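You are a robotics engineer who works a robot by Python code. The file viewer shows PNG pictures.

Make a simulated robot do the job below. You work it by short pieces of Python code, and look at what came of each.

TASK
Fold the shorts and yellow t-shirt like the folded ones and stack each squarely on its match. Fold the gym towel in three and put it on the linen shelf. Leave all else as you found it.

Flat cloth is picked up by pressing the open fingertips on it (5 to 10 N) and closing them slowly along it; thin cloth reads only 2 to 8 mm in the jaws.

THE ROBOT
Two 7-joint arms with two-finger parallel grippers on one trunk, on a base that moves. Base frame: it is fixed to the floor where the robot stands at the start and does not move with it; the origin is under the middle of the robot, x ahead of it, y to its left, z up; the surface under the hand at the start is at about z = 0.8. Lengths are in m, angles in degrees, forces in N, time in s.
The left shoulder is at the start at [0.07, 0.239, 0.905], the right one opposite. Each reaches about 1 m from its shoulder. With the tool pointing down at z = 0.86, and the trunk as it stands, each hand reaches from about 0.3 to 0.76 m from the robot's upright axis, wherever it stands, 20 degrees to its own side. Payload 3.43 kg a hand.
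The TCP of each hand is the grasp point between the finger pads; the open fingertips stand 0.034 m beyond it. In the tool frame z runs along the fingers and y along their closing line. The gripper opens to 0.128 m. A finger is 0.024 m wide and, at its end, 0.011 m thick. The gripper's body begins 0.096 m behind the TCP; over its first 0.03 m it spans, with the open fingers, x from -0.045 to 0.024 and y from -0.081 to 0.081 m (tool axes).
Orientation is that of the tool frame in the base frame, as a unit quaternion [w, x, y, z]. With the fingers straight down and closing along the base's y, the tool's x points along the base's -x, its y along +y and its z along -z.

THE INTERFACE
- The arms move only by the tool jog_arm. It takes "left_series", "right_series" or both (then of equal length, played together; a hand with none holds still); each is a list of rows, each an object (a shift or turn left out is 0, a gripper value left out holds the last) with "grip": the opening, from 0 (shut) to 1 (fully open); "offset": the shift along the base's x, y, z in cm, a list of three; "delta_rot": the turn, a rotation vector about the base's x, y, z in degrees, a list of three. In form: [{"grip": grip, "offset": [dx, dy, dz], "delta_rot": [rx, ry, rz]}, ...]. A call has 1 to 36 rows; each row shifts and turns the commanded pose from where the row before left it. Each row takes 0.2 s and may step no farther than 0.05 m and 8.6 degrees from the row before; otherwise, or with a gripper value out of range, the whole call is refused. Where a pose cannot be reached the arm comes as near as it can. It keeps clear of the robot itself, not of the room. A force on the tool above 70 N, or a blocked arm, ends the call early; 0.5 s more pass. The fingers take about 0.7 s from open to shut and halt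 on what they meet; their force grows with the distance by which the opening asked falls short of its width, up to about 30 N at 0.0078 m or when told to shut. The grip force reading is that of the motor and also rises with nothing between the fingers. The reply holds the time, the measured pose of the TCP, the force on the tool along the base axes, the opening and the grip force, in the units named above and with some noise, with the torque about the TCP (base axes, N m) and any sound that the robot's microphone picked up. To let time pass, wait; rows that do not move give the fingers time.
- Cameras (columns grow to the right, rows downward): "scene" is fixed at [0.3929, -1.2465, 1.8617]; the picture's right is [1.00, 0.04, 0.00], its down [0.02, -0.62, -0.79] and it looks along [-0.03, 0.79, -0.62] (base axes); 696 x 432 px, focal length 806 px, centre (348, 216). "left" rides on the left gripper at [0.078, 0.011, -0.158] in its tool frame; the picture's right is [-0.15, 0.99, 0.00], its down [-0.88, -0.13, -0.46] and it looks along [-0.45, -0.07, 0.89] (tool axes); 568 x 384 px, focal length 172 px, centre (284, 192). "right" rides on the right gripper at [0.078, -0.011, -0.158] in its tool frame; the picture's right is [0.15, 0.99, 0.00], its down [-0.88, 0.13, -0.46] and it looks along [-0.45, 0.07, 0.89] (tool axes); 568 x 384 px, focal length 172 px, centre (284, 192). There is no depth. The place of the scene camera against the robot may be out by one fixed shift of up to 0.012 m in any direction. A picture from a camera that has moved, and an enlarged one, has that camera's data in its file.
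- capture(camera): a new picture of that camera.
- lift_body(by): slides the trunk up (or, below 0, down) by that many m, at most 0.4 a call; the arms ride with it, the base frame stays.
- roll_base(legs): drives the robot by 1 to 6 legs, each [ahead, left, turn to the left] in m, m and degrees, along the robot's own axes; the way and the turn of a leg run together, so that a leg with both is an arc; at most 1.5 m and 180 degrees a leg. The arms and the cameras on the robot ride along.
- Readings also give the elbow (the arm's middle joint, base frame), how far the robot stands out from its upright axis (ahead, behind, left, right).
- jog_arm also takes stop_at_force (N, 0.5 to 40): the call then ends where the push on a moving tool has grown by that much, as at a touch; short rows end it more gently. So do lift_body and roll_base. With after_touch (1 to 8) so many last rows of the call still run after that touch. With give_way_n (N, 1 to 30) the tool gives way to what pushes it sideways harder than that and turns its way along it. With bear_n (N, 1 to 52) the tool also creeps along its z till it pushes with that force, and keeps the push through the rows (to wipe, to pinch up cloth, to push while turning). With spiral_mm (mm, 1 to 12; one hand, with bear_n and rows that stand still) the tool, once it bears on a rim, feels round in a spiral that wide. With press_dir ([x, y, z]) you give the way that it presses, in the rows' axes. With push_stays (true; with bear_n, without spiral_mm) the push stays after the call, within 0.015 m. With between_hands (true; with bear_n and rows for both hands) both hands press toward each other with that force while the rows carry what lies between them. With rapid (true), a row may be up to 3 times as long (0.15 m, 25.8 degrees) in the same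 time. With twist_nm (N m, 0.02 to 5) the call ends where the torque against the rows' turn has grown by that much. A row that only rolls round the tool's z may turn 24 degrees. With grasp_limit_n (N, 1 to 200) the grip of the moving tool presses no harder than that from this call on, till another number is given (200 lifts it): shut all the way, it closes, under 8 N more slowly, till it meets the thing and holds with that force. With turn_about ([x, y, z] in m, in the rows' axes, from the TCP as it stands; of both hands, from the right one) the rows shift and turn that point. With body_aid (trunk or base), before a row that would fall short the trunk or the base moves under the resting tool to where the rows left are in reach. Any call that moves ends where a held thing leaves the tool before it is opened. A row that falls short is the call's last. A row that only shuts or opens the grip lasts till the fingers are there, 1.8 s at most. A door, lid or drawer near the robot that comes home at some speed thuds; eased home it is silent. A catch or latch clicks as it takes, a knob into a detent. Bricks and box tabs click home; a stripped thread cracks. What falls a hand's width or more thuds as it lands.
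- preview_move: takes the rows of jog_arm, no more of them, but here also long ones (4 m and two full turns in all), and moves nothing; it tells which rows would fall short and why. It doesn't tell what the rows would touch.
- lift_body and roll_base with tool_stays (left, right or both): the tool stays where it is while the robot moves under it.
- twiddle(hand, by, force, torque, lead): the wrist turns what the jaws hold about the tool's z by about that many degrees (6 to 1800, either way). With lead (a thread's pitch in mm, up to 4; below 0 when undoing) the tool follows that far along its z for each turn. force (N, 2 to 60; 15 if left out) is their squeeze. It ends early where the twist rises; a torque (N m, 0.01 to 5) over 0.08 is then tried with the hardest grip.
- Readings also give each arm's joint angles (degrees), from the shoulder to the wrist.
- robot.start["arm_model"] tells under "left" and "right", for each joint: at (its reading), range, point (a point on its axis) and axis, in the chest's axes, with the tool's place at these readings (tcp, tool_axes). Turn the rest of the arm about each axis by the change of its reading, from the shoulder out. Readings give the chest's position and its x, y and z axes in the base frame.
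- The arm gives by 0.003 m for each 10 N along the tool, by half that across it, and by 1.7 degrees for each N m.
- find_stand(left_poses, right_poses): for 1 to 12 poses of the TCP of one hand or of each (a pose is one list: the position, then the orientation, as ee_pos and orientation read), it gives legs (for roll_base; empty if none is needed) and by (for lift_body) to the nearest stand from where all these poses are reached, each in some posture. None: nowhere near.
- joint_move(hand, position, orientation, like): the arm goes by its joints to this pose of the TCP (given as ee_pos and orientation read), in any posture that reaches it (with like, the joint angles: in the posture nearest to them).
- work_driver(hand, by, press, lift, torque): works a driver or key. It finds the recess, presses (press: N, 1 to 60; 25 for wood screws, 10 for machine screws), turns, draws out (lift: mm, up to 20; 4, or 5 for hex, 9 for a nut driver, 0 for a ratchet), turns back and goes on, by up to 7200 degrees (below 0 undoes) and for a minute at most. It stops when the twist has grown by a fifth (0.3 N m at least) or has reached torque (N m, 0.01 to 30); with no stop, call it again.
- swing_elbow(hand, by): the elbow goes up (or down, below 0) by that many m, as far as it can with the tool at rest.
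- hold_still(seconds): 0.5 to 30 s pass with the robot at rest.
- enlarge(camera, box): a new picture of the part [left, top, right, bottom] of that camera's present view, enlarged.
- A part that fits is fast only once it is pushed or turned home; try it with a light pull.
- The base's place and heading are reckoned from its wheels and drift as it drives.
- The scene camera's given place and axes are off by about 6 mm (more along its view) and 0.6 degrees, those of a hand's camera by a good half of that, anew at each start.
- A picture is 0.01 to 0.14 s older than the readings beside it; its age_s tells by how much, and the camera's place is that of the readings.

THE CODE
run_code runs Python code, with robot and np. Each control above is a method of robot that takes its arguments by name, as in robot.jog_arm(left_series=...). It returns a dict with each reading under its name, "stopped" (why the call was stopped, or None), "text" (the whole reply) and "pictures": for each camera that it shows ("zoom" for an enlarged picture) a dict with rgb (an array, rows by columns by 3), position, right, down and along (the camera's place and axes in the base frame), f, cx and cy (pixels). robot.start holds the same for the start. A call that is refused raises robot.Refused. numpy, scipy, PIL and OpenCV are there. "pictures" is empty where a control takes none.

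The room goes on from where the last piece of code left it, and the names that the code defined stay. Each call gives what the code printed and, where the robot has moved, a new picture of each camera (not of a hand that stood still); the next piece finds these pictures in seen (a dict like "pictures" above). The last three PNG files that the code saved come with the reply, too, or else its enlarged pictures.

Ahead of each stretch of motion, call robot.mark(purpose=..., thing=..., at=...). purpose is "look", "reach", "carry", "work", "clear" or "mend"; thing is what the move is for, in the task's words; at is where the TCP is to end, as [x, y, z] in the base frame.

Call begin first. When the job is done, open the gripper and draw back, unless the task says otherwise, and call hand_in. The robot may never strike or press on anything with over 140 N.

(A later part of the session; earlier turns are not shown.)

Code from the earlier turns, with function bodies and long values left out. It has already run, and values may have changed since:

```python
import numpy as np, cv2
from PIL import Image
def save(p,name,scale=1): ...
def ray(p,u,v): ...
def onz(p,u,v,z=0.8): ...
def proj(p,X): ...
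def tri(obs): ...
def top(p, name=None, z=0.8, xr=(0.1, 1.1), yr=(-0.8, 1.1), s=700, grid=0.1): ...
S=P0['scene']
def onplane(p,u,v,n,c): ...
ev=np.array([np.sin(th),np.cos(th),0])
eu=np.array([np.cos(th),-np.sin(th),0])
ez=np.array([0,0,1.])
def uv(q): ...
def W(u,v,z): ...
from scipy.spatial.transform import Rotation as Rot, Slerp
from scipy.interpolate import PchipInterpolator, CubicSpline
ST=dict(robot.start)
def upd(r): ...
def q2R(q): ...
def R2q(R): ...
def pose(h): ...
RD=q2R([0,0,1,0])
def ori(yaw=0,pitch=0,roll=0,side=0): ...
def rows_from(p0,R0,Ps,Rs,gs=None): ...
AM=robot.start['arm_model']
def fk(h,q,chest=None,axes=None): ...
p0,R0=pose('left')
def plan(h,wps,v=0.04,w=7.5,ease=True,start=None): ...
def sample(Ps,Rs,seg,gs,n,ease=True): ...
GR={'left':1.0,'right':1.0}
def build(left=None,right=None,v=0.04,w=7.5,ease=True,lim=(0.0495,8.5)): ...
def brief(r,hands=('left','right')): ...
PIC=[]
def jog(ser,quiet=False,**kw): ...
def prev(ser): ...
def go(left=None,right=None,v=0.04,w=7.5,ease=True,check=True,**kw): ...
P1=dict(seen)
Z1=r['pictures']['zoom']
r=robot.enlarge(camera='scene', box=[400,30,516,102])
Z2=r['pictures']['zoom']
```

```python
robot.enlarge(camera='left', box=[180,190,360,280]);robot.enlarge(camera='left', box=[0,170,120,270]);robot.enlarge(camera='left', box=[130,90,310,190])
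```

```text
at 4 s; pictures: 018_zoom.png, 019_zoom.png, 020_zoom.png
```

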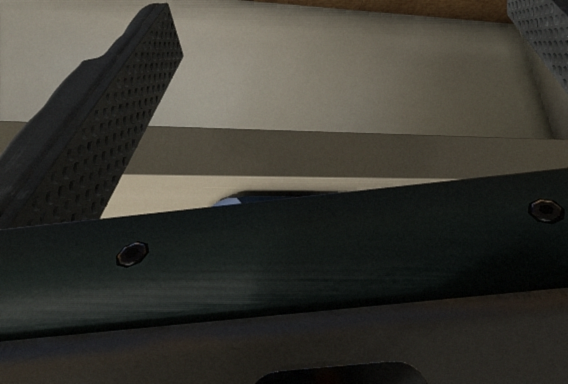

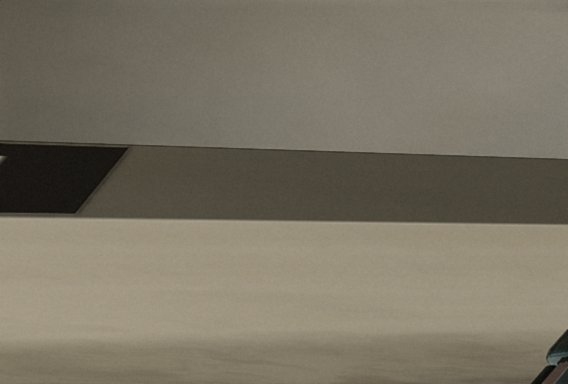

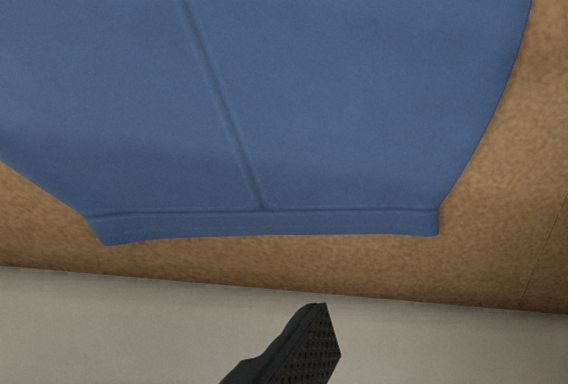

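```python
T=W(0.46,0.42,1.44)
robot.mark(purpose='look',thing='the folded shorts and the linen shelf',at=list(map(float,T)))
r=go(left=[(T,ori(-3,62))])
P2={'left':robot.capture(camera='left')['pictures']['left']}
save(P2['left'],'a.png',2); top(P2['left'],'b.png',z=1.18,yr=(-0.3,1.0),xr=(0.5,1.1),s=1000)
```

```text
t 6.5 stopped: None
  left [0.5284, 0.3302, 1.4399] uv [0.461 0.419 1.44 ] F [0.7, 0.6, 1.3] open 0.128 gf 0.1 elb [0.201, 0.454, 1.253] q [159.4, 34.3, -90.5, 59.4, -84.4, 94.7, -155.6]
   left joints allow a turn about the tool's z of [10.0, -330.0];   trunk travel left (down, up) [-0.385, 0.555];   robot x, y, heading [-0.0016, -0.0003, -0.1];   chest position [0.0022, -0.0003, 0.9043];
at 7 s; pictures: scene, left, a.png, b.png
```

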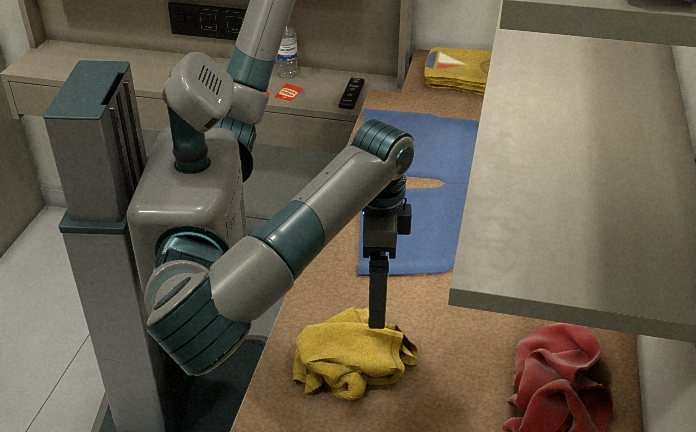

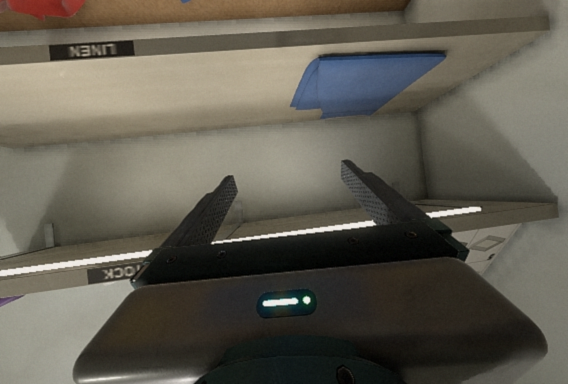

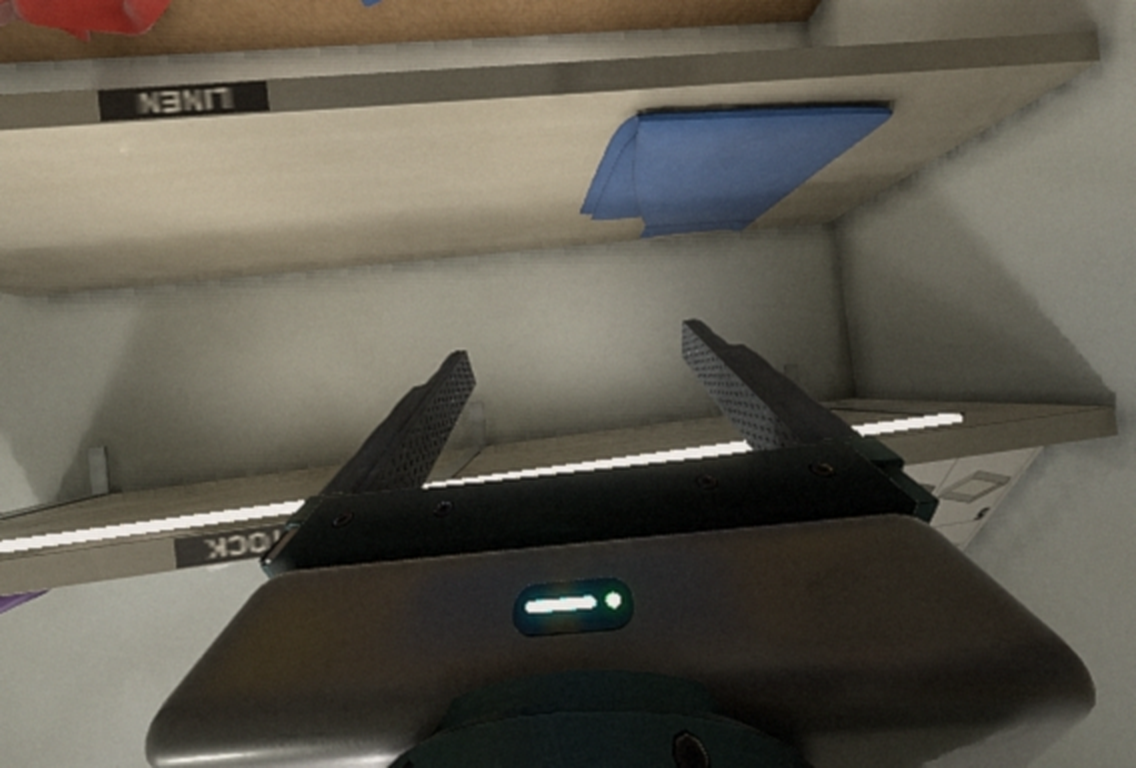

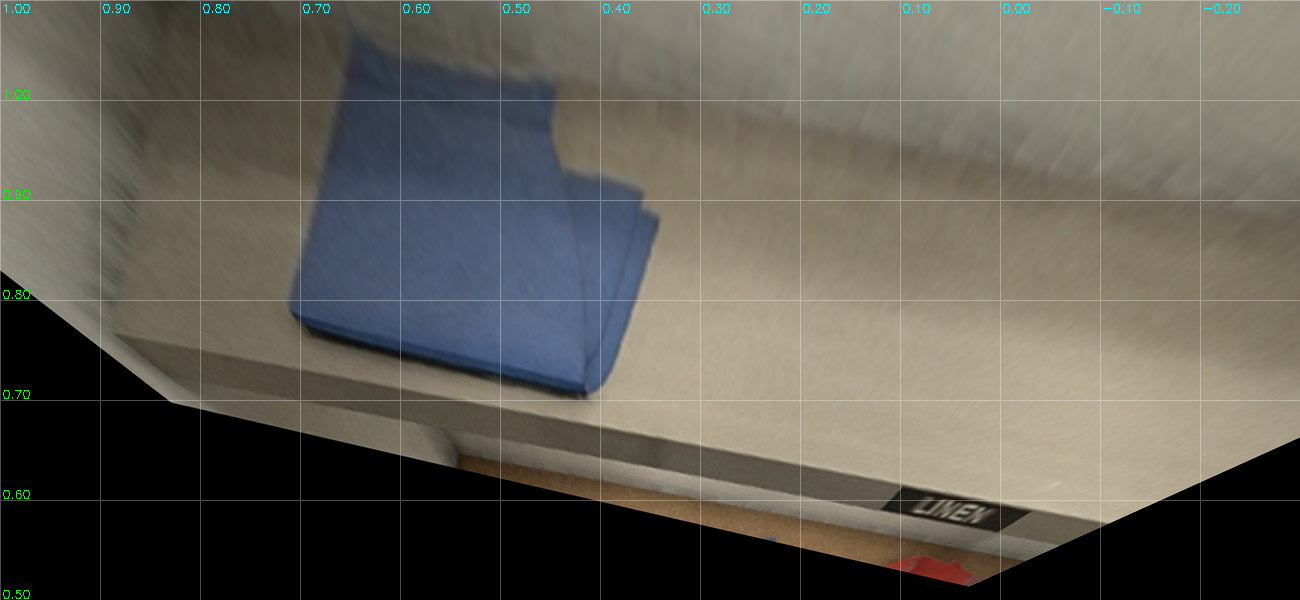

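```python
r=robot.enlarge(camera='left', box=[280,35,460,135]); Z3=r['pictures']['zoom']
Image.fromarray(Z3['rgb'][::-1,::-1]).resize((Z3['rgb'].shape[1]*2,Z3['rgb'].shape[0]*2),Image.LANCZOS).save('a.png')
r=robot.enlarge(camera='left', box=[280,45,375,125]); Z4=r['pictures']['zoom']
Image.fromarray(Z4['rgb'][::-1,::-1]).resize((Z4['rgb'].shape[1]*2,Z4['rgb'].shape[0]*2),Image.LANCZOS).save('b.png')
r=robot.enlarge(camera='left', box=[370,45,465,110]); Z5=r['pictures']['zoom']
Image.fromarray(Z5['rgb'][::-1,::-1]).resize((Z5['rgb'].shape[1]*2,Z5['rgb'].shape[0]*2),Image.LANCZOS).save('c.png')
# label corners: P1 zoom box [0,170,120,270] 
print({k:v for k,v in Z3.items() if k!='rgb'},Z3['rgb'].shape)
# shelf front top edge as a line: intersect planes from P1, P2, scene
def edge_fit(obs):
    A=[];b=[]
    for p,u,v in obs:
        d=ray(p,u,v); du=d@eu; dz=d[2]; c=uv(p['position'])
        n=np.array([dz,-du]);n/=np.linalg.norm(n); A.append(n); b.append(n@[c[0],c[2]])
    A=np.array(A);b=np.array(b);x=np.linalg.lstsq(A,b,rcond=None)[0]; return x,A@x-b
print(edge_fit([(P1['left'],100,227.5),(P1['left'],300,231),(P2['left'],50,61),(P2['left'],300,46),(P2['left'],540,30.5),(S,450.5,288.5),(S,498.5,29)]))
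```

```text
{'position': array([0.353, 0.351, 1.444]), 'right': array([0.117, 0.985, 0.125]), 'down': array([-0.003, -0.126,  0.992]), 'along': array([ 0.993, -0.116, -0.012]), 'f': 542.3, 'cx': 12.6, 'cy': 529.6, 'age_s': 0.05} (384, 568, 3)
(array([0.577, 1.189]), array([-0.003, -0.001, -0.001,  0.002,  0.004, -0.002,  0.   ]))
at 7 s; pictures: a.png, b.png, c.png
```

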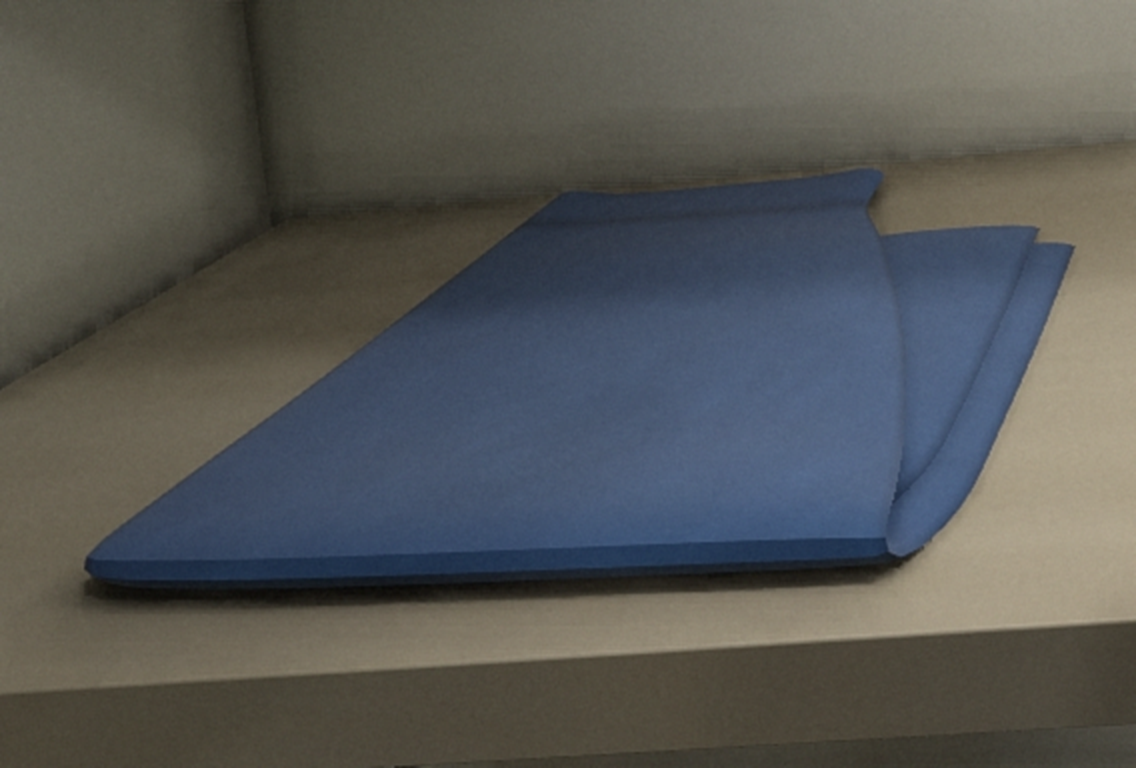

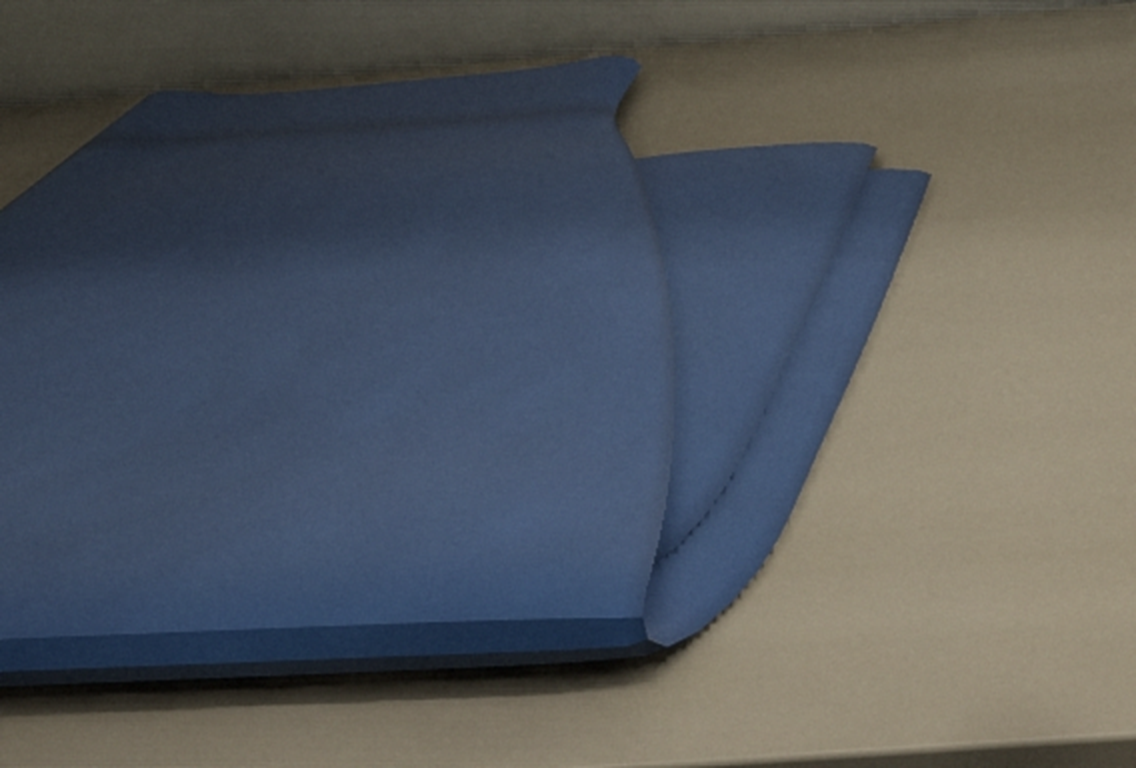

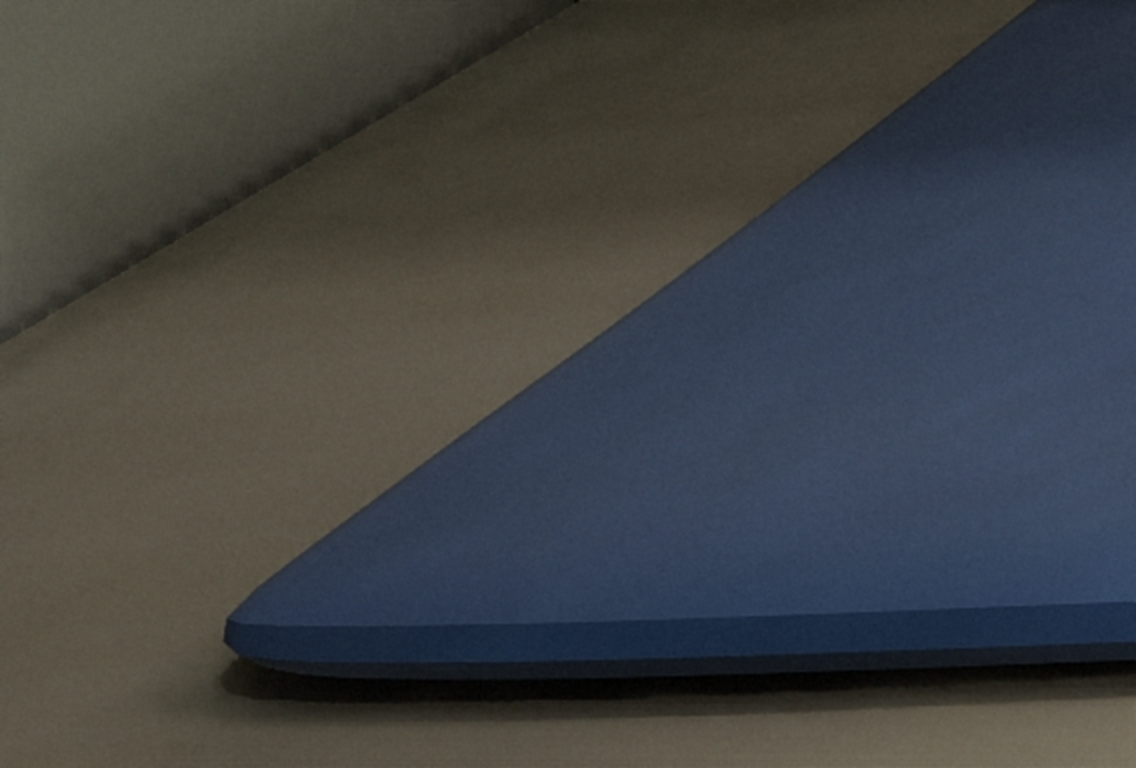

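```python
def fl(p,x,y,s=2): # coordinates in a flipped, scaled picture -> pixel
    H,Wd=p['rgb'].shape[:2]; return Wd-x/s,H-y/s
for nm,(x,y),z in [('FL',(88,562),1.205),('FR',(888,540),1.205),('BL',(562,193),1.203),('BR',(880,170),1.203),('leg1',(1037,228),1.197),('leg2',(1074,245),1.192),('botFL',(100,585),1.192),('botFR',(880,565),1.192),('wall corner',(272,222),1.189),('wall',(1130,140),1.189),('edge',(0,693),1.189),('edge',(1130,622),1.189)]:
    print(nm,uv(onz(Z3,*fl(Z3,x,y),z)))
# yellow stack
print('stack')
pairs={'sailtip':((392,365),(612,318)),'redcorner':((412,203),(327,349)),'whitecorner':((583,238),(360,193)),'FR':((365,124),(232,422)),'FL':((656,188),(310,157)),'hullL':((608,221),(335,183))}
for k,(a,b) in pairs.items():
    X,res=tri([(Z1,a[0]/1.5,a[1]/1.5),(Z2,b[0]/1.5,b[1]/1.5)]); print(k,uv(X),np.round(res,4))
for nm,(x,y) in {'BR':(196,468),'neckR':(230,498),'neckL':(358,515),'BL':(430,500),'FR':(362,124),'FL':(657,188)}.items():
    print(nm,uv(onz(Z1,x/1.5,y/1.5,0.84)))
for nm,(x,y) in {'corner':(806,64),'wall':(385,572),'seam':(305,2),'seam2':(55,572),'botFR':(345,110),'botBR':(163,443)}.items():
    print(nm,uv(onz(Z1,x/1.5,y/1.5,0.80)))
def topuv(p,name=None,z=0.8,ur=(0.2,0.95),vr=(-0.5,1.05),s=850,grid=0.1):
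    Rz=np.array([eu,ev,ez]); q=dict(p)
    for k in('position','right','down','along'): q[k]=Rz@np.array(p[k])
    return top(q,name,z,ur,vr,s,grid)
topuv(Z1,'a.png',z=0.84,ur=(0.3,0.7),vr=(0.65,1.05),s=1800,grid=0.05)
topuv(Z3,'b.png',z=1.203,ur=(0.55,0.95),vr=(0.42,0.92),s=1800,grid=0.05)
topuv(P1['left'],'c.png')
```

```text
FL [0.613 0.797 1.205]
FR [0.596 0.524 1.205]
BL [0.876 0.79  1.203]
BR [0.864 0.602 1.203]
leg1 [0.794 0.506 1.197]
leg2 [0.785 0.488 1.192]
botFL [0.62  0.802 1.192]
botFR [0.603 0.53  1.192]
wall corner [0.91  0.997 1.189]
wall [0.904 0.467 1.189]
edge [0.584 0.796 1.189]
edge [0.58  0.453 1.189]
stack
sailtip [0.5   0.851 0.832] [0.005 0.005]
redcorner [0.42  0.801 0.837] [0.005 0.005]
whitecorner [0.416 0.902 0.839] [0.005 0.005]
FR [0.397 0.761 0.831] [0.004 0.004]
FL [0.394 0.928 0.834] [0.001 0.001]
hullL [0.407 0.91  0.838] [0.005 0.005]
BR [0.586 0.765 0.84 ]
neckR [0.604 0.799 0.84 ]
neckL [0.602 0.897 0.84 ]
BL [0.582 0.94  0.84 ]
FR [0.399 0.757 0.84 ]
FL [0.393 0.924 0.84 ]
corner [0.342 0.987 0.8  ]
wall [0.677 0.99  0.8  ]
seam [0.372 0.723 0.8  ]
seam2 [0.718 0.721 0.8  ]
botFR [0.405 0.767 0.8  ]
botBR [0.597 0.757 0.8  ]
at 7 s; pictures: a.png, b.png, c.png
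```

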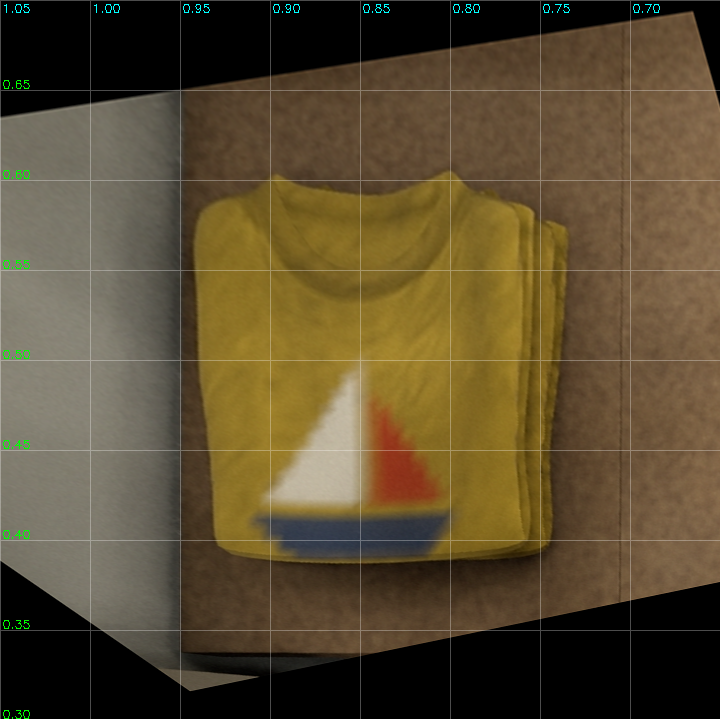

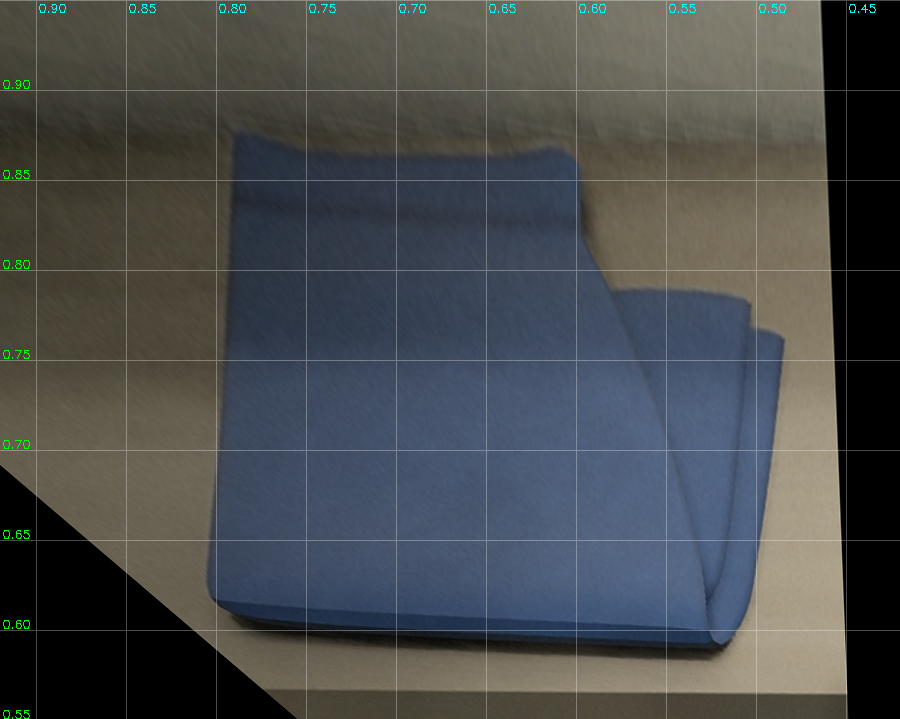

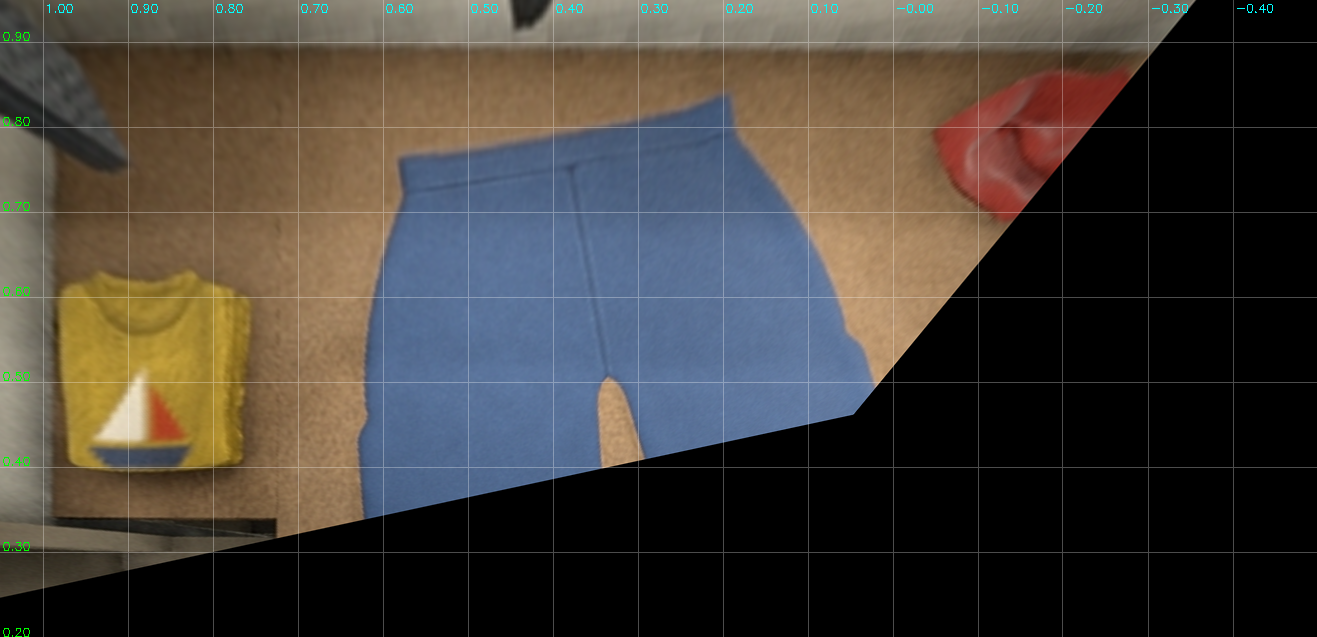

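```python
r=robot.enlarge(camera='right', box=[290,0,568,180]); Z6=r['pictures']['zoom']; save(Z6,'a.png',2)
r=robot.enlarge(camera='scene', box=[0,0,430,290]); Z7=r['pictures']['zoom']; save(Z7,'b.png',2)
r=robot.enlarge(camera='scene', box=[0,200,380,432]); Z8=r['pictures']['zoom']; save(Z8,'c.png',2)
```

```text
at 7 s; pictures: a.png, b.png, c.png
```

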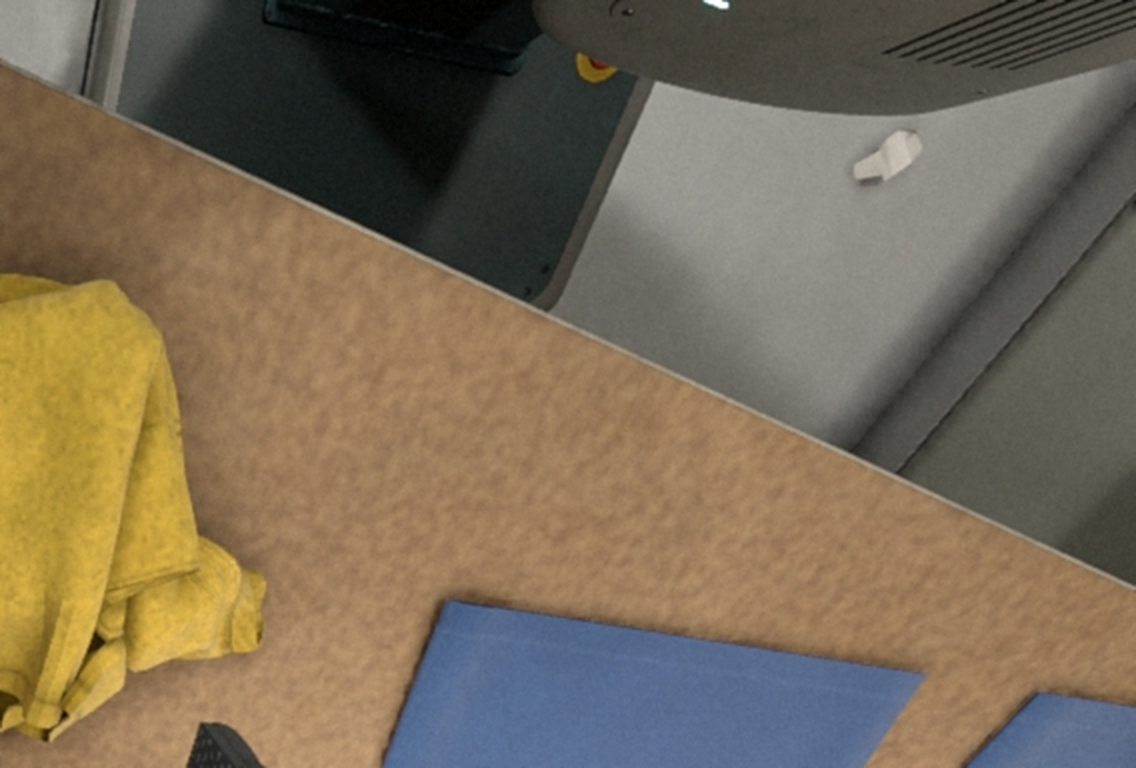

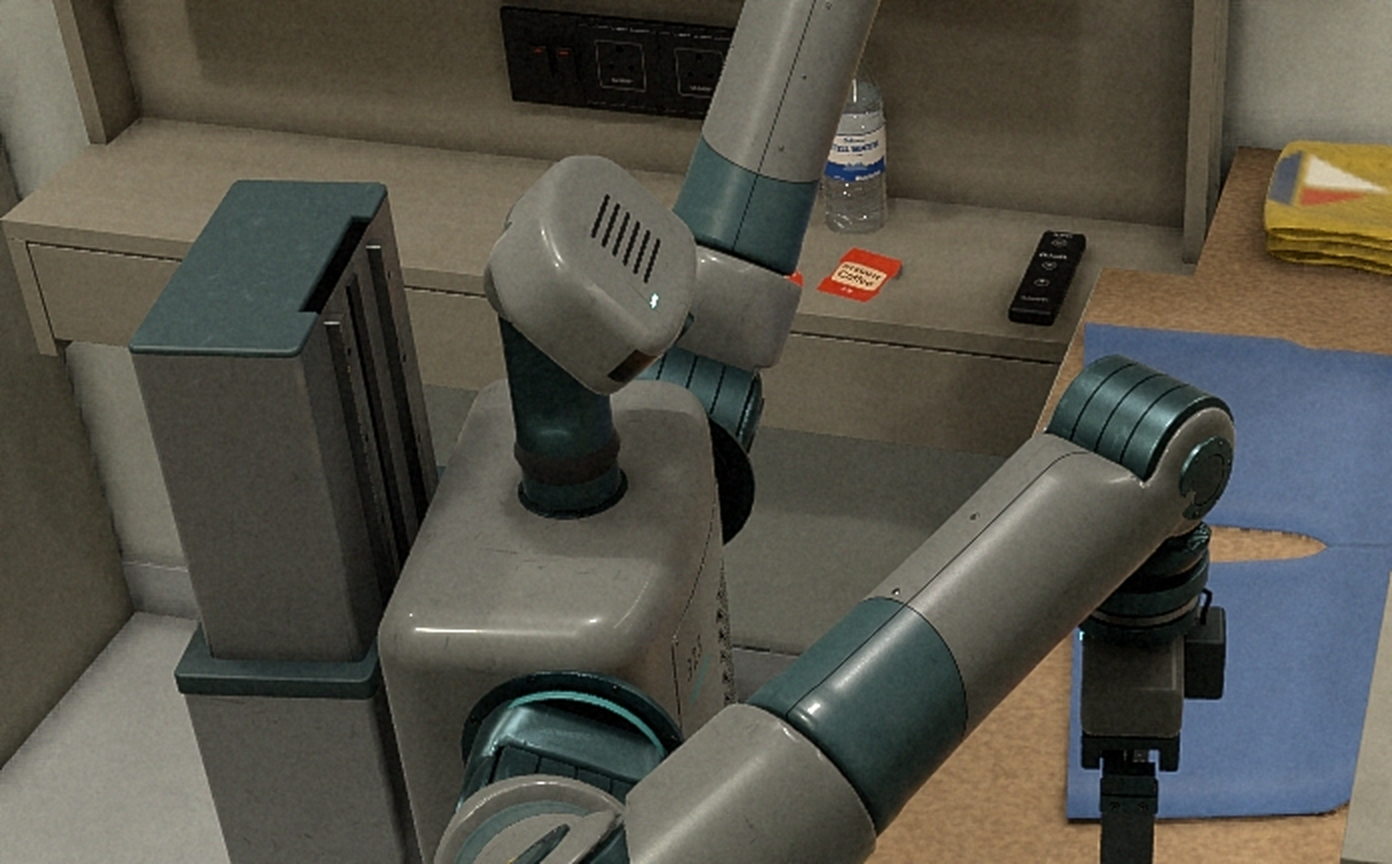

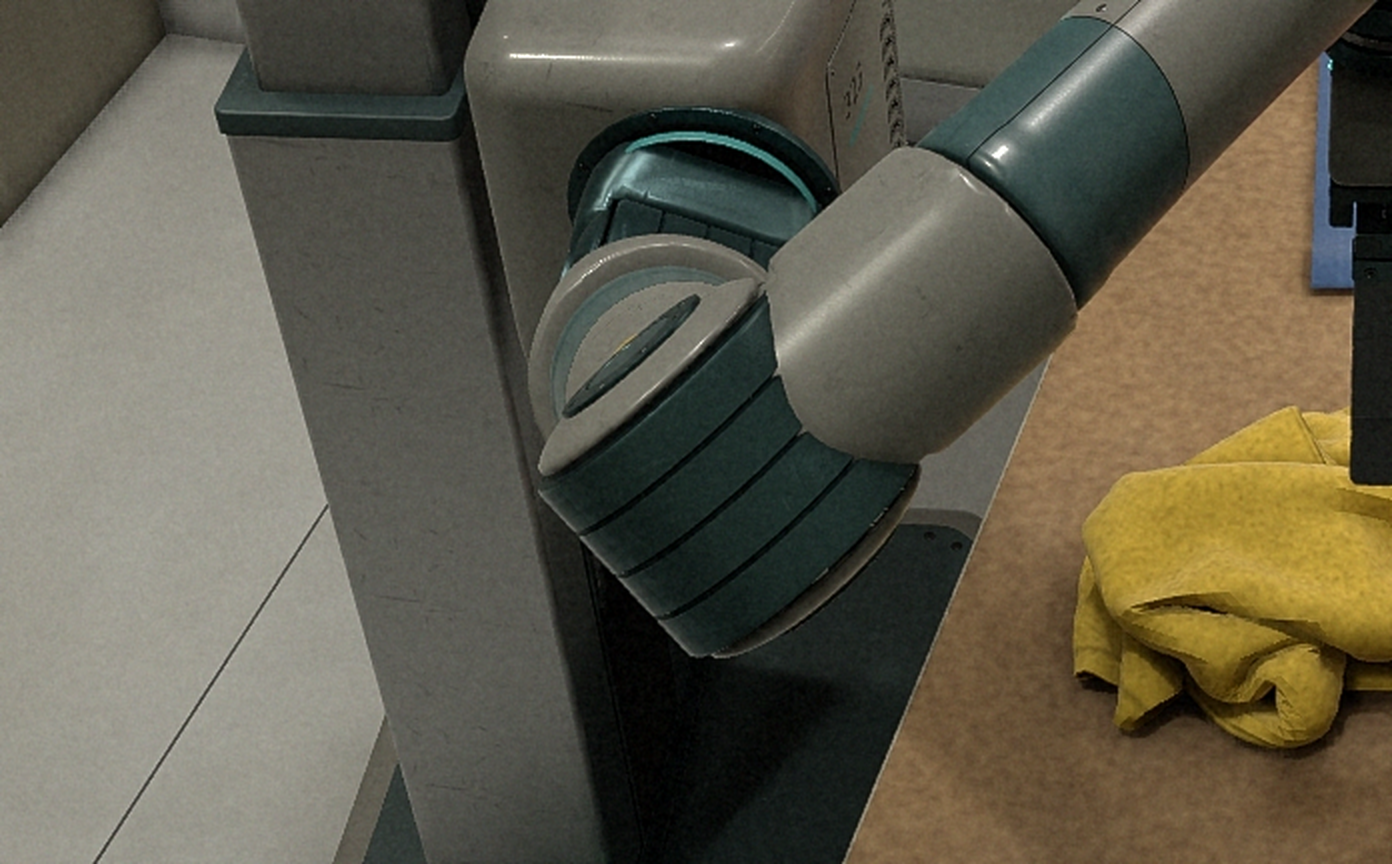

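```python
print('scrap',onz(Z6,888/2,158/2,0.01),uv(onz(Z6,888/2,158/2,0.01)))
print('skirting',uv(onz(Z6,860/2,435/2,0)),uv(onz(Z6,1130/2,75/2,0)))
print('corner back',uv(onz(Z7,135/2,612/2,0)),uv(onz(Z7,2/2,768/2,0)))
print('base FL',tri([(Z6,545/2,305/2),(Z8,975/2,520/2)]))
for z in (0.1,0.2,0.25,0.3): print(z,onz(Z6,560/2,290/2,z),onz(Z6,650/2,85/2,z),onz(Z6,90/2,90/2,z),onz(Z8,940/2,512/2,z),onz(Z8,385/2,725/2,z))
for vv in (0.96,0.99):
    X=onplane(Z7,140/2,120/2,ev,vv);print('desk back',uv(X), 'front',uv(onz(Z7,5/2,220/2,X[2])),uv(onz(Z7,1060/2,343/2,X[2])),'side',uv(onz(Z7,1195/2,262/2,X[2])),'bottle',uv(onz(Z7,855/2,222/2,X[2])),'remote',uv(onz(Z7,1030/2,320/2,X[2])))
```

```text
scrap [-0.146  0.779  0.01 ] [-0.283  0.74   0.01 ]
skirting [-0.031  0.992  0.   ] [-0.445  0.965  0.   ]
corner back [-1.047  0.973  0.   ] [-1.047  0.663  0.   ]
base FL (array([0.109, 0.286, 0.222]), [np.float64(0.0043625830170589755), np.float64(0.004362583017058952)])
0.1 [0.069 0.374 0.1  ] [-0.127  0.376  0.1  ] [-0.03  -0.258  0.1  ] [0.054 0.409 0.1  ] [-0.336  0.175  0.1  ]
0.2 [0.093 0.308 0.2  ] [-0.085  0.309  0.2  ] [ 0.003 -0.265  0.2  ] [0.073 0.315 0.2  ] [-0.295  0.094  0.2  ]
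0.25 [0.105 0.275 0.25 ] [-0.064  0.276  0.25 ] [ 0.02  -0.269  0.25 ] [0.083 0.268 0.25 ] [-0.274  0.054  0.25 ]
0.3 [0.117 0.242 0.3  ] [-0.043  0.243  0.3  ] [ 0.037 -0.273  0.3  ] [0.093 0.221 0.3  ] [-0.253  0.013  0.3  ]
desk back [-0.854  0.96   0.709] front [-0.872  0.725  0.709] [0.211 0.723 0.709] side [0.308 0.901 0.709] bottle [-0.039  0.907  0.709] remote [0.175 0.758 0.709]
desk back [-0.875  0.99   0.692] front [-0.893  0.752  0.692] [0.206 0.75  0.692] side [0.303 0.93  0.692] bottle [-0.048  0.936  0.692] remote [0.169 0.785 0.692]
at 7 s; pictures: none, as the robot has not moved
```

```python
def tcp(tip,R): return np.array(tip,float)-0.034*R.apply([0,0,1])
def tipof(h):
    p,R=pose(h); return p+0.034*R.apply([0,0,1])
def basepose():
    x,y,hd=ST['robot x, y, heading']; return np.array([x,y,0.]),Rot.from_euler('z',hd,degrees=True)
def emu(cand,left,right,dz=0):
    """cand=(x,y,heading): preview the poses as if the robot stood there"""
    b,Rb=basepose(); c=np.array([cand[0],cand[1],dz]);Rc=Rot.from_euler('z',cand[2],degrees=True)
    f=lambda P,Q:(b+(Rb*Rc.inv()).apply(np.array(P)-c),Rb*Rc.inv()*Q)
    ser={}
    for h,wp in(('left',left),('right',right)):
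        if wp:
            w=[f(a[0],a[1]) for a in wp]; p0,R0=pose(h)
            ser[h+'_series']=rows_from(p0,R0,[a[0] for a in w],[a[1] for a in w])
    return robot.preview_move(**ser)['text']
def foldpaths(sideEnd=30,pitchA=50,pitchB=0):
    A=[];B=[]
    A.append((tcp([0.75,0.42,0.92],ori(0,pitchA)),ori(0,pitchA)));B.append((tcp([0.39,0.5,0.95],ori(0,pitchB)),ori(0,pitchB)))
    for s in np.linspace(0,1,7):
        hgt=np.sin(np.pi*s)
        Ra=Rot.from_euler('x',sideEnd*s,degrees=True)*ori(0,pitchA+10*hgt);Rb=Rot.from_euler('x',sideEnd*s,degrees=True)*ori(0,pitchB)
        A.append((tcp([0.835,0.42-0.36*s,0.81+0.12*hgt],Ra),Ra));B.append((tcp([0.39,0.535-0.59*s,0.81+0.19*hgt],Rb),Rb))
    return A,B
A,B=foldpaths()
for u_,v_,hd in [(0,0.3,-10),(0,0.35,-10),(-0.05,0.35,-10),(-0.05,0.35,-25),(0,0.38,-25)]:
    c=W(u_,v_,0); print('opt1',u_,v_,hd,emu((c[0],c[1],hd),A,B)[:420])
for u_,v_,hd in [(0,0.3,-10),(0,0.25,0),(-0.02,0.2,10),(-0.02,0.15,20)]:
    c=W(u_,v_,0); print('opt2',u_,v_,hd,emu((c[0],c[1],hd),B,A)[:420])
```

```text
opt1 0 0.3 -10 right hand would fall short: row 1, 2, 3 (row 1: the arm would meet the robot's body; short by 0.019 m and 0.0 degrees; another posture of the arm reaches the last pose; with body_aid the robot looks for a place from which the rows are in reach)
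opt1 0 0.35 -10 left hand would fall short: row 8 (row 8: the arm would meet the robot's body; short by 0.027 m and 2.0 degrees; no clear posture reaches the last pose from here; it does with the base 0.1 m ahead and 0.0 to the left; it does with the tool turned by [-11.0, 4.0, -10.0] degrees about the base axes; with body_aid the robot looks for a place from which the rows are in reach)
right hand would fall short: row 2 (row 2: th
opt1 -0.05 0.35 -10 left hand would fall short: row 8 (row 8: joint 2 at its end (1 is at the shoulder); short by 0.046 m and 3.0 degrees; no clear posture reaches the last pose from here; it does with the base 0.1 m ahead and 0.0 to the left; it does with the tool turned by [4.0, -26.0, -15.0] degrees about the base axes; with body_aid the robot looks for a place from which the rows are in reach)
opt1 -0.05 0.35 -25 right hand would fall short: row 1, 2, 3 (row 1: the arm would meet the robot's body; short by 0.049 m and 2.0 degrees; another posture of the arm reaches the last pose; with body_aid the robot looks for a place from which the rows are in reach)
opt1 0 0.38 -25 right hand would fall short: row 1, 2, 3 (row 1: the arm would meet the robot's body; short by 0.006 m and 0.0 degrees; another posture of the arm reaches the last pose; with body_aid the robot looks for a place from which the rows are in reach)
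opt2 0 0.3 -10 left hand would fall short: row 2, 3, 7, 8 (row 2: joint 4 at its end (1 is at the shoulder); short by 0.041 m and 0.0 degrees; no clear posture reaches the last pose from here; it does with the base 0.0 m ahead and -0.2 to the left and the trunk moved by -0.15; with body_aid the robot looks for a place from which the rows are in reach)
opt2 0 0.25 0 left hand would fall short: row 7, 8 (row 7: the arm would meet the robot's body; short by 0.082 m and 4.0 degrees; no clear posture reaches the last pose from here; it does with the base 0.0 m ahead and -0.2 to the left; with body_aid the robot looks for a place from which the rows are in reach)
opt2 -0.02 0.2 10 left hand would fall short: row 7, 8 (row 7: the arm would meet the robot's body; short by 0.098 m and 4.0 degrees; no clear posture reaches the last pose from here; it does with the base 0.0 m ahead and -0.2 to the left; with body_aid the robot looks for a place from which the rows are in reach)
opt2 -0.02 0.15 20 left hand would fall short: row 7, 8 (row 7: the arm would meet the robot's body; short by 0.109 m and 4.0 degrees; no clear posture reaches the last pose from here; it does with the base 0.0 m ahead and -0.3 to the left; with body_aid the robot looks for a place from which the rows are in reach)
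at 7 s; pictures: scene
```

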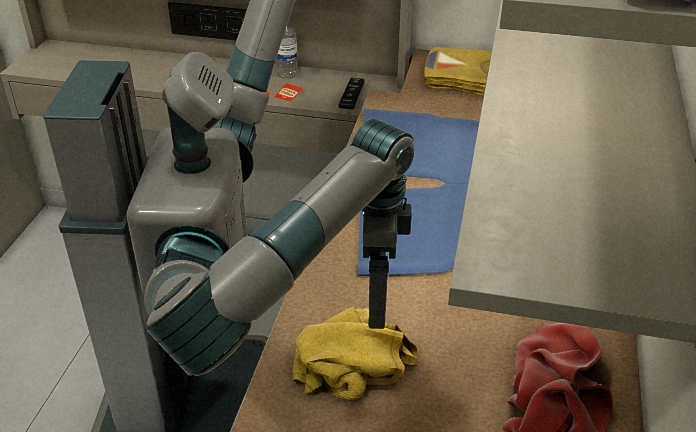

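```python
def rotm(a,t):
    c,s=np.cos(t),np.sin(t);x,y,z=a;C=1-c
    return np.array([[c+x*x*C,x*y*C-z*s,x*z*C+y*s],[y*x*C+z*s,c+y*y*C,y*z*C-x*s],[z*x*C-y*s,z*y*C+x*s,c+z*z*C]])
MOD={}
for h in('left','right'):
    m=AM[h];ax=np.array(m['axis']);ax/=np.linalg.norm(ax,axis=1)[:,None]
    U,_,Vt=np.linalg.svd(np.array(m['tool_axes']).T)
    MOD[h]=(ax,np.array(m['point']),np.array(m['at']),np.array(m['tcp']),U@Vt,np.array(m['range']))
def fkc(h,q):
    ax,pt,at,tc,Rt,_=MOD[h];R=np.eye(3);t=np.zeros(3);P=np.zeros((7,3));A=np.zeros((7,3))
    for i in range(7):
        P[i]=R@pt[i]+t;A[i]=R@ax[i];Rm=rotm(ax[i],np.radians(q[i]-at[i]))
        t=t+R@(pt[i]-Rm@pt[i]);R=R@Rm
    return R@tc+t,R@Rt,P,A
def chest_now():
    c=np.array(ST['chest position']);hd=ST['robot x, y, heading'][2];return c,rotm([0,0,1],np.radians(hd))
def chest_at(x,y,hd,z=0.904): return np.array([x,y,z]),rotm([0,0,1],np.radians(hd))
QREF={h:np.array(AM[h]['at']) for h in AM}
def ik(h,P,Q,q0,ch,qref=None,gain=0.0,it=40):
    c,C=ch;p=C.T@(np.array(P)-c);Rg=C.T@Q.as_matrix();q=np.array(q0,float);rg=MOD[h][5]
    for k in range(it):
        t,R,Pp,A=fkc(h,q);E=Rg@R.T
        w=0.5*np.array([E[2,1]-E[1,2],E[0,2]-E[2,0],E[1,0]-E[0,1]]);e=np.concatenate([p-t,0.3*w])
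        J=np.vstack([np.cross(A,t-Pp).T,0.3*A.T])
        lim=np.minimum(q-rg[:,0],rg[:,1]-q);wt=np.clip(lim/12,0.05,1)
        Jw=J*wt;Ji=wt[:,None]*(Jw.T@np.linalg.inv(Jw@Jw.T+1e-4*np.eye(6)))
        dq=Ji@e
        z=np.radians(np.where(q-rg[:,0]<12,12-(q-rg[:,0]),0)-np.where(rg[:,1]-q<12,12-(rg[:,1]-q),0))*0.2
        if qref is not None: z=z+gain*np.radians(qref-q)
        if k<it-4: dq=dq+z-Ji@(J@z)
        m=np.abs(dq).max()
        if m>0.3:dq*=0.3/m
        q=np.clip(q+np.degrees(dq),rg[:,0],rg[:,1])
        if np.abs(dq).max()<2e-4 and np.linalg.norm(e)<5e-4: break
    t,R,Pp,A=fkc(h,q)
    return q,np.linalg.norm(p-t)+0.3*Rot.from_matrix(Rg@R.T).magnitude()
def toolsph(h,op=0.06):
    S_=[]
    for s in(-1,1):
        for z in(0.022,-0.0,-0.03,-0.06,-0.085): S_.append((0,s*(op/2+0.007),z,0.012))
    for y in(-0.058,-0.02,0.02,0.058):
        for z in(-0.12,-0.15): S_+= [(0.002,y,z,0.025),(-0.025,y,z,0.025)]
    S_+=[(0,0,-0.19,0.048),(0,0,-0.237,0.062),(0.085,0.011 if h=='left' else -0.011,-0.168,0.026)]
    return np.array(S_)
def spheres(h,q,ch,op=0.06):
    c,C=ch;t,R,P,A=fkc(h,q);ts=toolsph(h,op)
    out=[np.c_[ts[:,:3]@R.T+t,ts[:,3]]]
    s=np.linspace(0,1,7)[:,None]
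    out.append(np.c_[P[5]+(P[3]-P[5])*s,np.array([.05,.047,.047,.05,.055,.06,.07])])
    out.append(np.c_[P[3]+(P[1]-P[3])*s,np.array([.07,.06,.058,.058,.06,.065,.075])])
    o=np.vstack(out);o[:,:3]=o[:,:3]@C.T+c
    return o
ROOM={'table':((0.253,-0.42,0.7),(0.9,0.72,0.8)),'side':((0.34,0.72,0.7),(0.9,0.99,0.8)),'shelf':((0.578,-0.43,1.158),(0.9,0.99,1.19)),'upper':((0.58,-0.43,1.515),(0.9,0.99,1.57)),'wall':((0.897,-2,0),(1.2,2,3)),'lwall':((-2,0.985,0),(1.2,1.3,3)),'tv':((-0.9,0.88,0.7),(0.32,1.0,2.0)),'desk':((-0.9,0.72,0.5),(0.32,1.0,0.74))}
Ruv=np.array([eu,ev,ez])
def roomclear(sp,skipf=True):
    X=sp[:,:3]@Ruv.T;res={}
    for k,(lo,hi) in ROOM.items():
        d=np.linalg.norm(np.maximum(np.maximum(np.array(lo)-X,X-np.array(hi)),0),axis=1)-sp[:,3]
        if skipf and k in('table','side'): d[:10]=9
        res[k]=(round(float(d.min()),3),int(d.argmin()))
    return res
def simpath(ser,ch=None,q0=None,starts=None,show=True,thr=0.04,op=0.06):
    ch=chest_now() if ch is None else ch;out={};worst={}
    for key,rows in ser.items():
        h=key.split('_')[0];P,Q=pose(h) if starts is None else starts[h]
        q=np.array(ST[h+'_joint angles'] if q0 is None else q0[h]);L_=[]
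        for i,r in enumerate(rows):
            P=P+np.array(r.get('offset',[0,0,0]))/100;Q=Rot.from_rotvec(r.get('delta_rot',[0,0,0]),degrees=True)*Q
            q,e=ik(h,P,Q,q,ch,it=12);sp=spheres(h,q,ch,op);L_.append((q,e,sp))
            for k,(d,j) in roomclear(sp).items():
                if d<worst.get((h,k),(9,))[0]: worst[(h,k)]=(d,'row',i,'sph',j)
        out[h]=L_
    if len(out)==1:
        o='left' if 'right' in out else 'right';sp=spheres(o,ST[o+'_joint angles'],ch)
        pairs=[(a[2],sp) for a in next(iter(out.values()))]
    else: pairs=[(a[2],b[2]) for a,b in zip(out['left'],out['right'])]
    dd=[(np.linalg.norm(a[:,None,:3]-b[None,:,:3],axis=2)-a[:,None,3]-b[None,:,3]).min() for a,b in pairs]
    if show:
        print('clear:',{k:v for k,v in worst.items() if v[0]<thr},'arms',round(min(dd),3),int(np.argmin(dd)),'ikerr',{h:round(max(a[1] for a in out[h]),3) for h in out})
        for h in out: print('  end q',h,np.round(out[h][-1][0]))
    return out,worst,min(dd)
# test the model on the first look move
st={'left':(np.array(robot.start['left_ee_pos']),q2R(robot.start['left_orientation']))}
Ps=[st['left'][0],np.array([0.52,0.45,1.2])];Rs=[st['left'][1],ori(10,30)]
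P_,Q_,G_=sample(Ps,Rs,[1],[1,None],13)
o=simpath({'left_series':rows_from(Ps[0],Rs[0],P_,Q_)},q0={'left':robot.start['left_joint angles']},starts=st)
print('real [152.5, 51.8, -99.8, 79.8, -77.3, 112.0, -144.0]')
for nm,(x,y) in {'b1':(98,450),'b2':(478,405),'b3':(790,367)}.items(): print(nm,uv(onplane(P2['left'],x/2,y/2,eu,0.9)))
print('upper front',[uv(onplane(P2['left'],x/2,y/2,eu,0.585)) for x,y in [(1115,405),(1115,433),(176,540),(176,568),(960,417),(5,545)]])
print('upper back',[uv(onplane(P2['left'],x/2,y/2,eu,0.9)) for x,y in [(855,398),(110,492)]])
```

```text
clear: {('left', 'shelf'): (0.025, 'row', 0, 'sph', 13)} arms 0.248 0 ikerr {'left': np.float64(0.0)}
  end q left [ 160.   50. -113.   80.  -72.  105. -145.]
real [152.5, 51.8, -99.8, 79.8, -77.3, 112.0, -144.0]
b1 [ 0.9   -0.337  1.449]
b2 [0.9   0.285 1.454]
b3 [0.9   0.864 1.457]
upper front [array([0.585, 0.951, 1.527]), array([0.585, 0.947, 1.553]), array([0.585, 0.095, 1.527]), array([0.585, 0.093, 1.549]), array([0.585, 0.789, 1.517]), array([ 0.585, -0.03 ,  1.512])]
upper back [array([0.9  , 0.983, 1.531]), array([ 0.9  , -0.326,  1.52 ])]
at 7 s; pictures: none, as the robot has not moved
```

```python
def foldpaths(sideA=15,sideB=30,pitchA=52,pitchB=0,yawA=0,yawB=0):
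    A=[];B=[]
    A.append((tcp([0.72,0.42,0.92],ori(yawA,pitchA)),ori(yawA,pitchA)));B.append((tcp([0.39,0.5,0.93],ori(yawB,pitchB)),ori(yawB,pitchB)))
    for s in np.linspace(0,1,7):
        hgt=np.sin(np.pi*s)
        Ra=Rot.from_euler('x',sideA*s,degrees=True)*ori(yawA,pitchA+12*hgt);Rb=Rot.from_euler('x',sideB*s,degrees=True)*ori(yawB,pitchB)
        A.append((tcp([0.835,0.415-0.35*s,0.81+0.11*hgt],Ra),Ra));B.append((tcp([0.39,0.53-0.58*s,0.81+0.18*hgt],Rb),Rb))
    return A,B
for kw in [dict(),dict(sideA=0),dict(yawA=-10,yawB=10),dict(yawA=-10,yawB=10,pitchB=-10)]:
  A,B=foldpaths(**kw)
  for u_,v_,hd in [(-0.05,0.3,-10),(-0.05,0.33,-10),(-0.03,0.33,-10),(-0.08,0.3,-10),(-0.05,0.3,0)]:
    c=W(u_,v_,0); t=emu((c[0],c[1],hd),A,B); print(kw,u_,v_,hd,[l[:130] for l in t.split('\n')])
```

```text
{} -0.05 0.3 -10 ["right hand would fall short: row 1, 2 (row 1: the arm would meet the robot's body; short by 0.025 m and 0.0 degrees; another postu"]
{} -0.05 0.33 -10 ['every row is in reach']
{} -0.03 0.33 -10 ['every row is in reach']
{} -0.08 0.3 -10 ["right hand would fall short: row 1, 2 (row 1: the arm would meet the robot's body; short by 0.012 m and 0.0 degrees; another postu"]
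{} -0.05 0.3 0 ['left hand would fall short: row 8 (row 8: joint 2 at its end (1 is at the shoulder); short by 0.028 m and 2.0 degrees; no clear po']
{'sideA': 0} -0.05 0.3 -10 ["right hand would fall short: row 1, 2 (row 1: the arm would meet the robot's body; short by 0.025 m and 0.0 degrees; another postu"]
{'sideA': 0} -0.05 0.33 -10 ['every row is in reach']
{'sideA': 0} -0.03 0.33 -10 ['every row is in reach']
{'sideA': 0} -0.08 0.3 -10 ["right hand would fall short: row 1, 2 (row 1: the arm would meet the robot's body; short by 0.012 m and 0.0 degrees; another postu"]
{'sideA': 0} -0.05 0.3 0 ['every row is in reach']
{'yawA': -10, 'yawB': 10} -0.05 0.3 -10 ["right hand would fall short: row 1, 2 (row 1: the arm would meet the robot's body; short by 0.025 m and 1.0 degrees; another postu"]
{'yawA': -10, 'yawB': 10} -0.05 0.33 -10 ['every row is in reach']
{'yawA': -10, 'yawB': 10} -0.03 0.33 -10 ['every row is in reach']
{'yawA': -10, 'yawB': 10} -0.08 0.3 -10 ["right hand would fall short: row 1, 2 (row 1: the arm would meet the robot's body; short by 0.023 m and 1.0 degrees; another postu"]
{'yawA': -10, 'yawB': 10} -0.05 0.3 0 ['every row is in reach']
{'yawA': -10, 'yawB': 10, 'pitchB': -10} -0.05 0.3 -10 ["right hand would fall short: row 1, 2 (row 1: the arm would meet the robot's body; short by 0.037 m and 1.0 degrees; another postu"]
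{'yawA': -10, 'yawB': 10, 'pitchB': -10} -0.05 0.33 -10 ['every row is in reach']
{'yawA': -10, 'yawB': 10, 'pitchB': -10} -0.03 0.33 -10 ['every row is in reach']
{'yawA': -10, 'yawB': 10, 'pitchB': -10} -0.08 0.3 -10 ["right hand would fall short: row 1, 2 (row 1: the arm would meet the robot's body; short by 0.012 m and 0.0 degrees; another postu"]
{'yawA': -10, 'yawB': 10, 'pitchB': -10} -0.05 0.3 0 ['right hand would fall short: row 1 (row 1: the arm would meet the other arm; short by 0.078 m and 2.0 degrees; another posture of ']
at 7 s; pictures: scene
```

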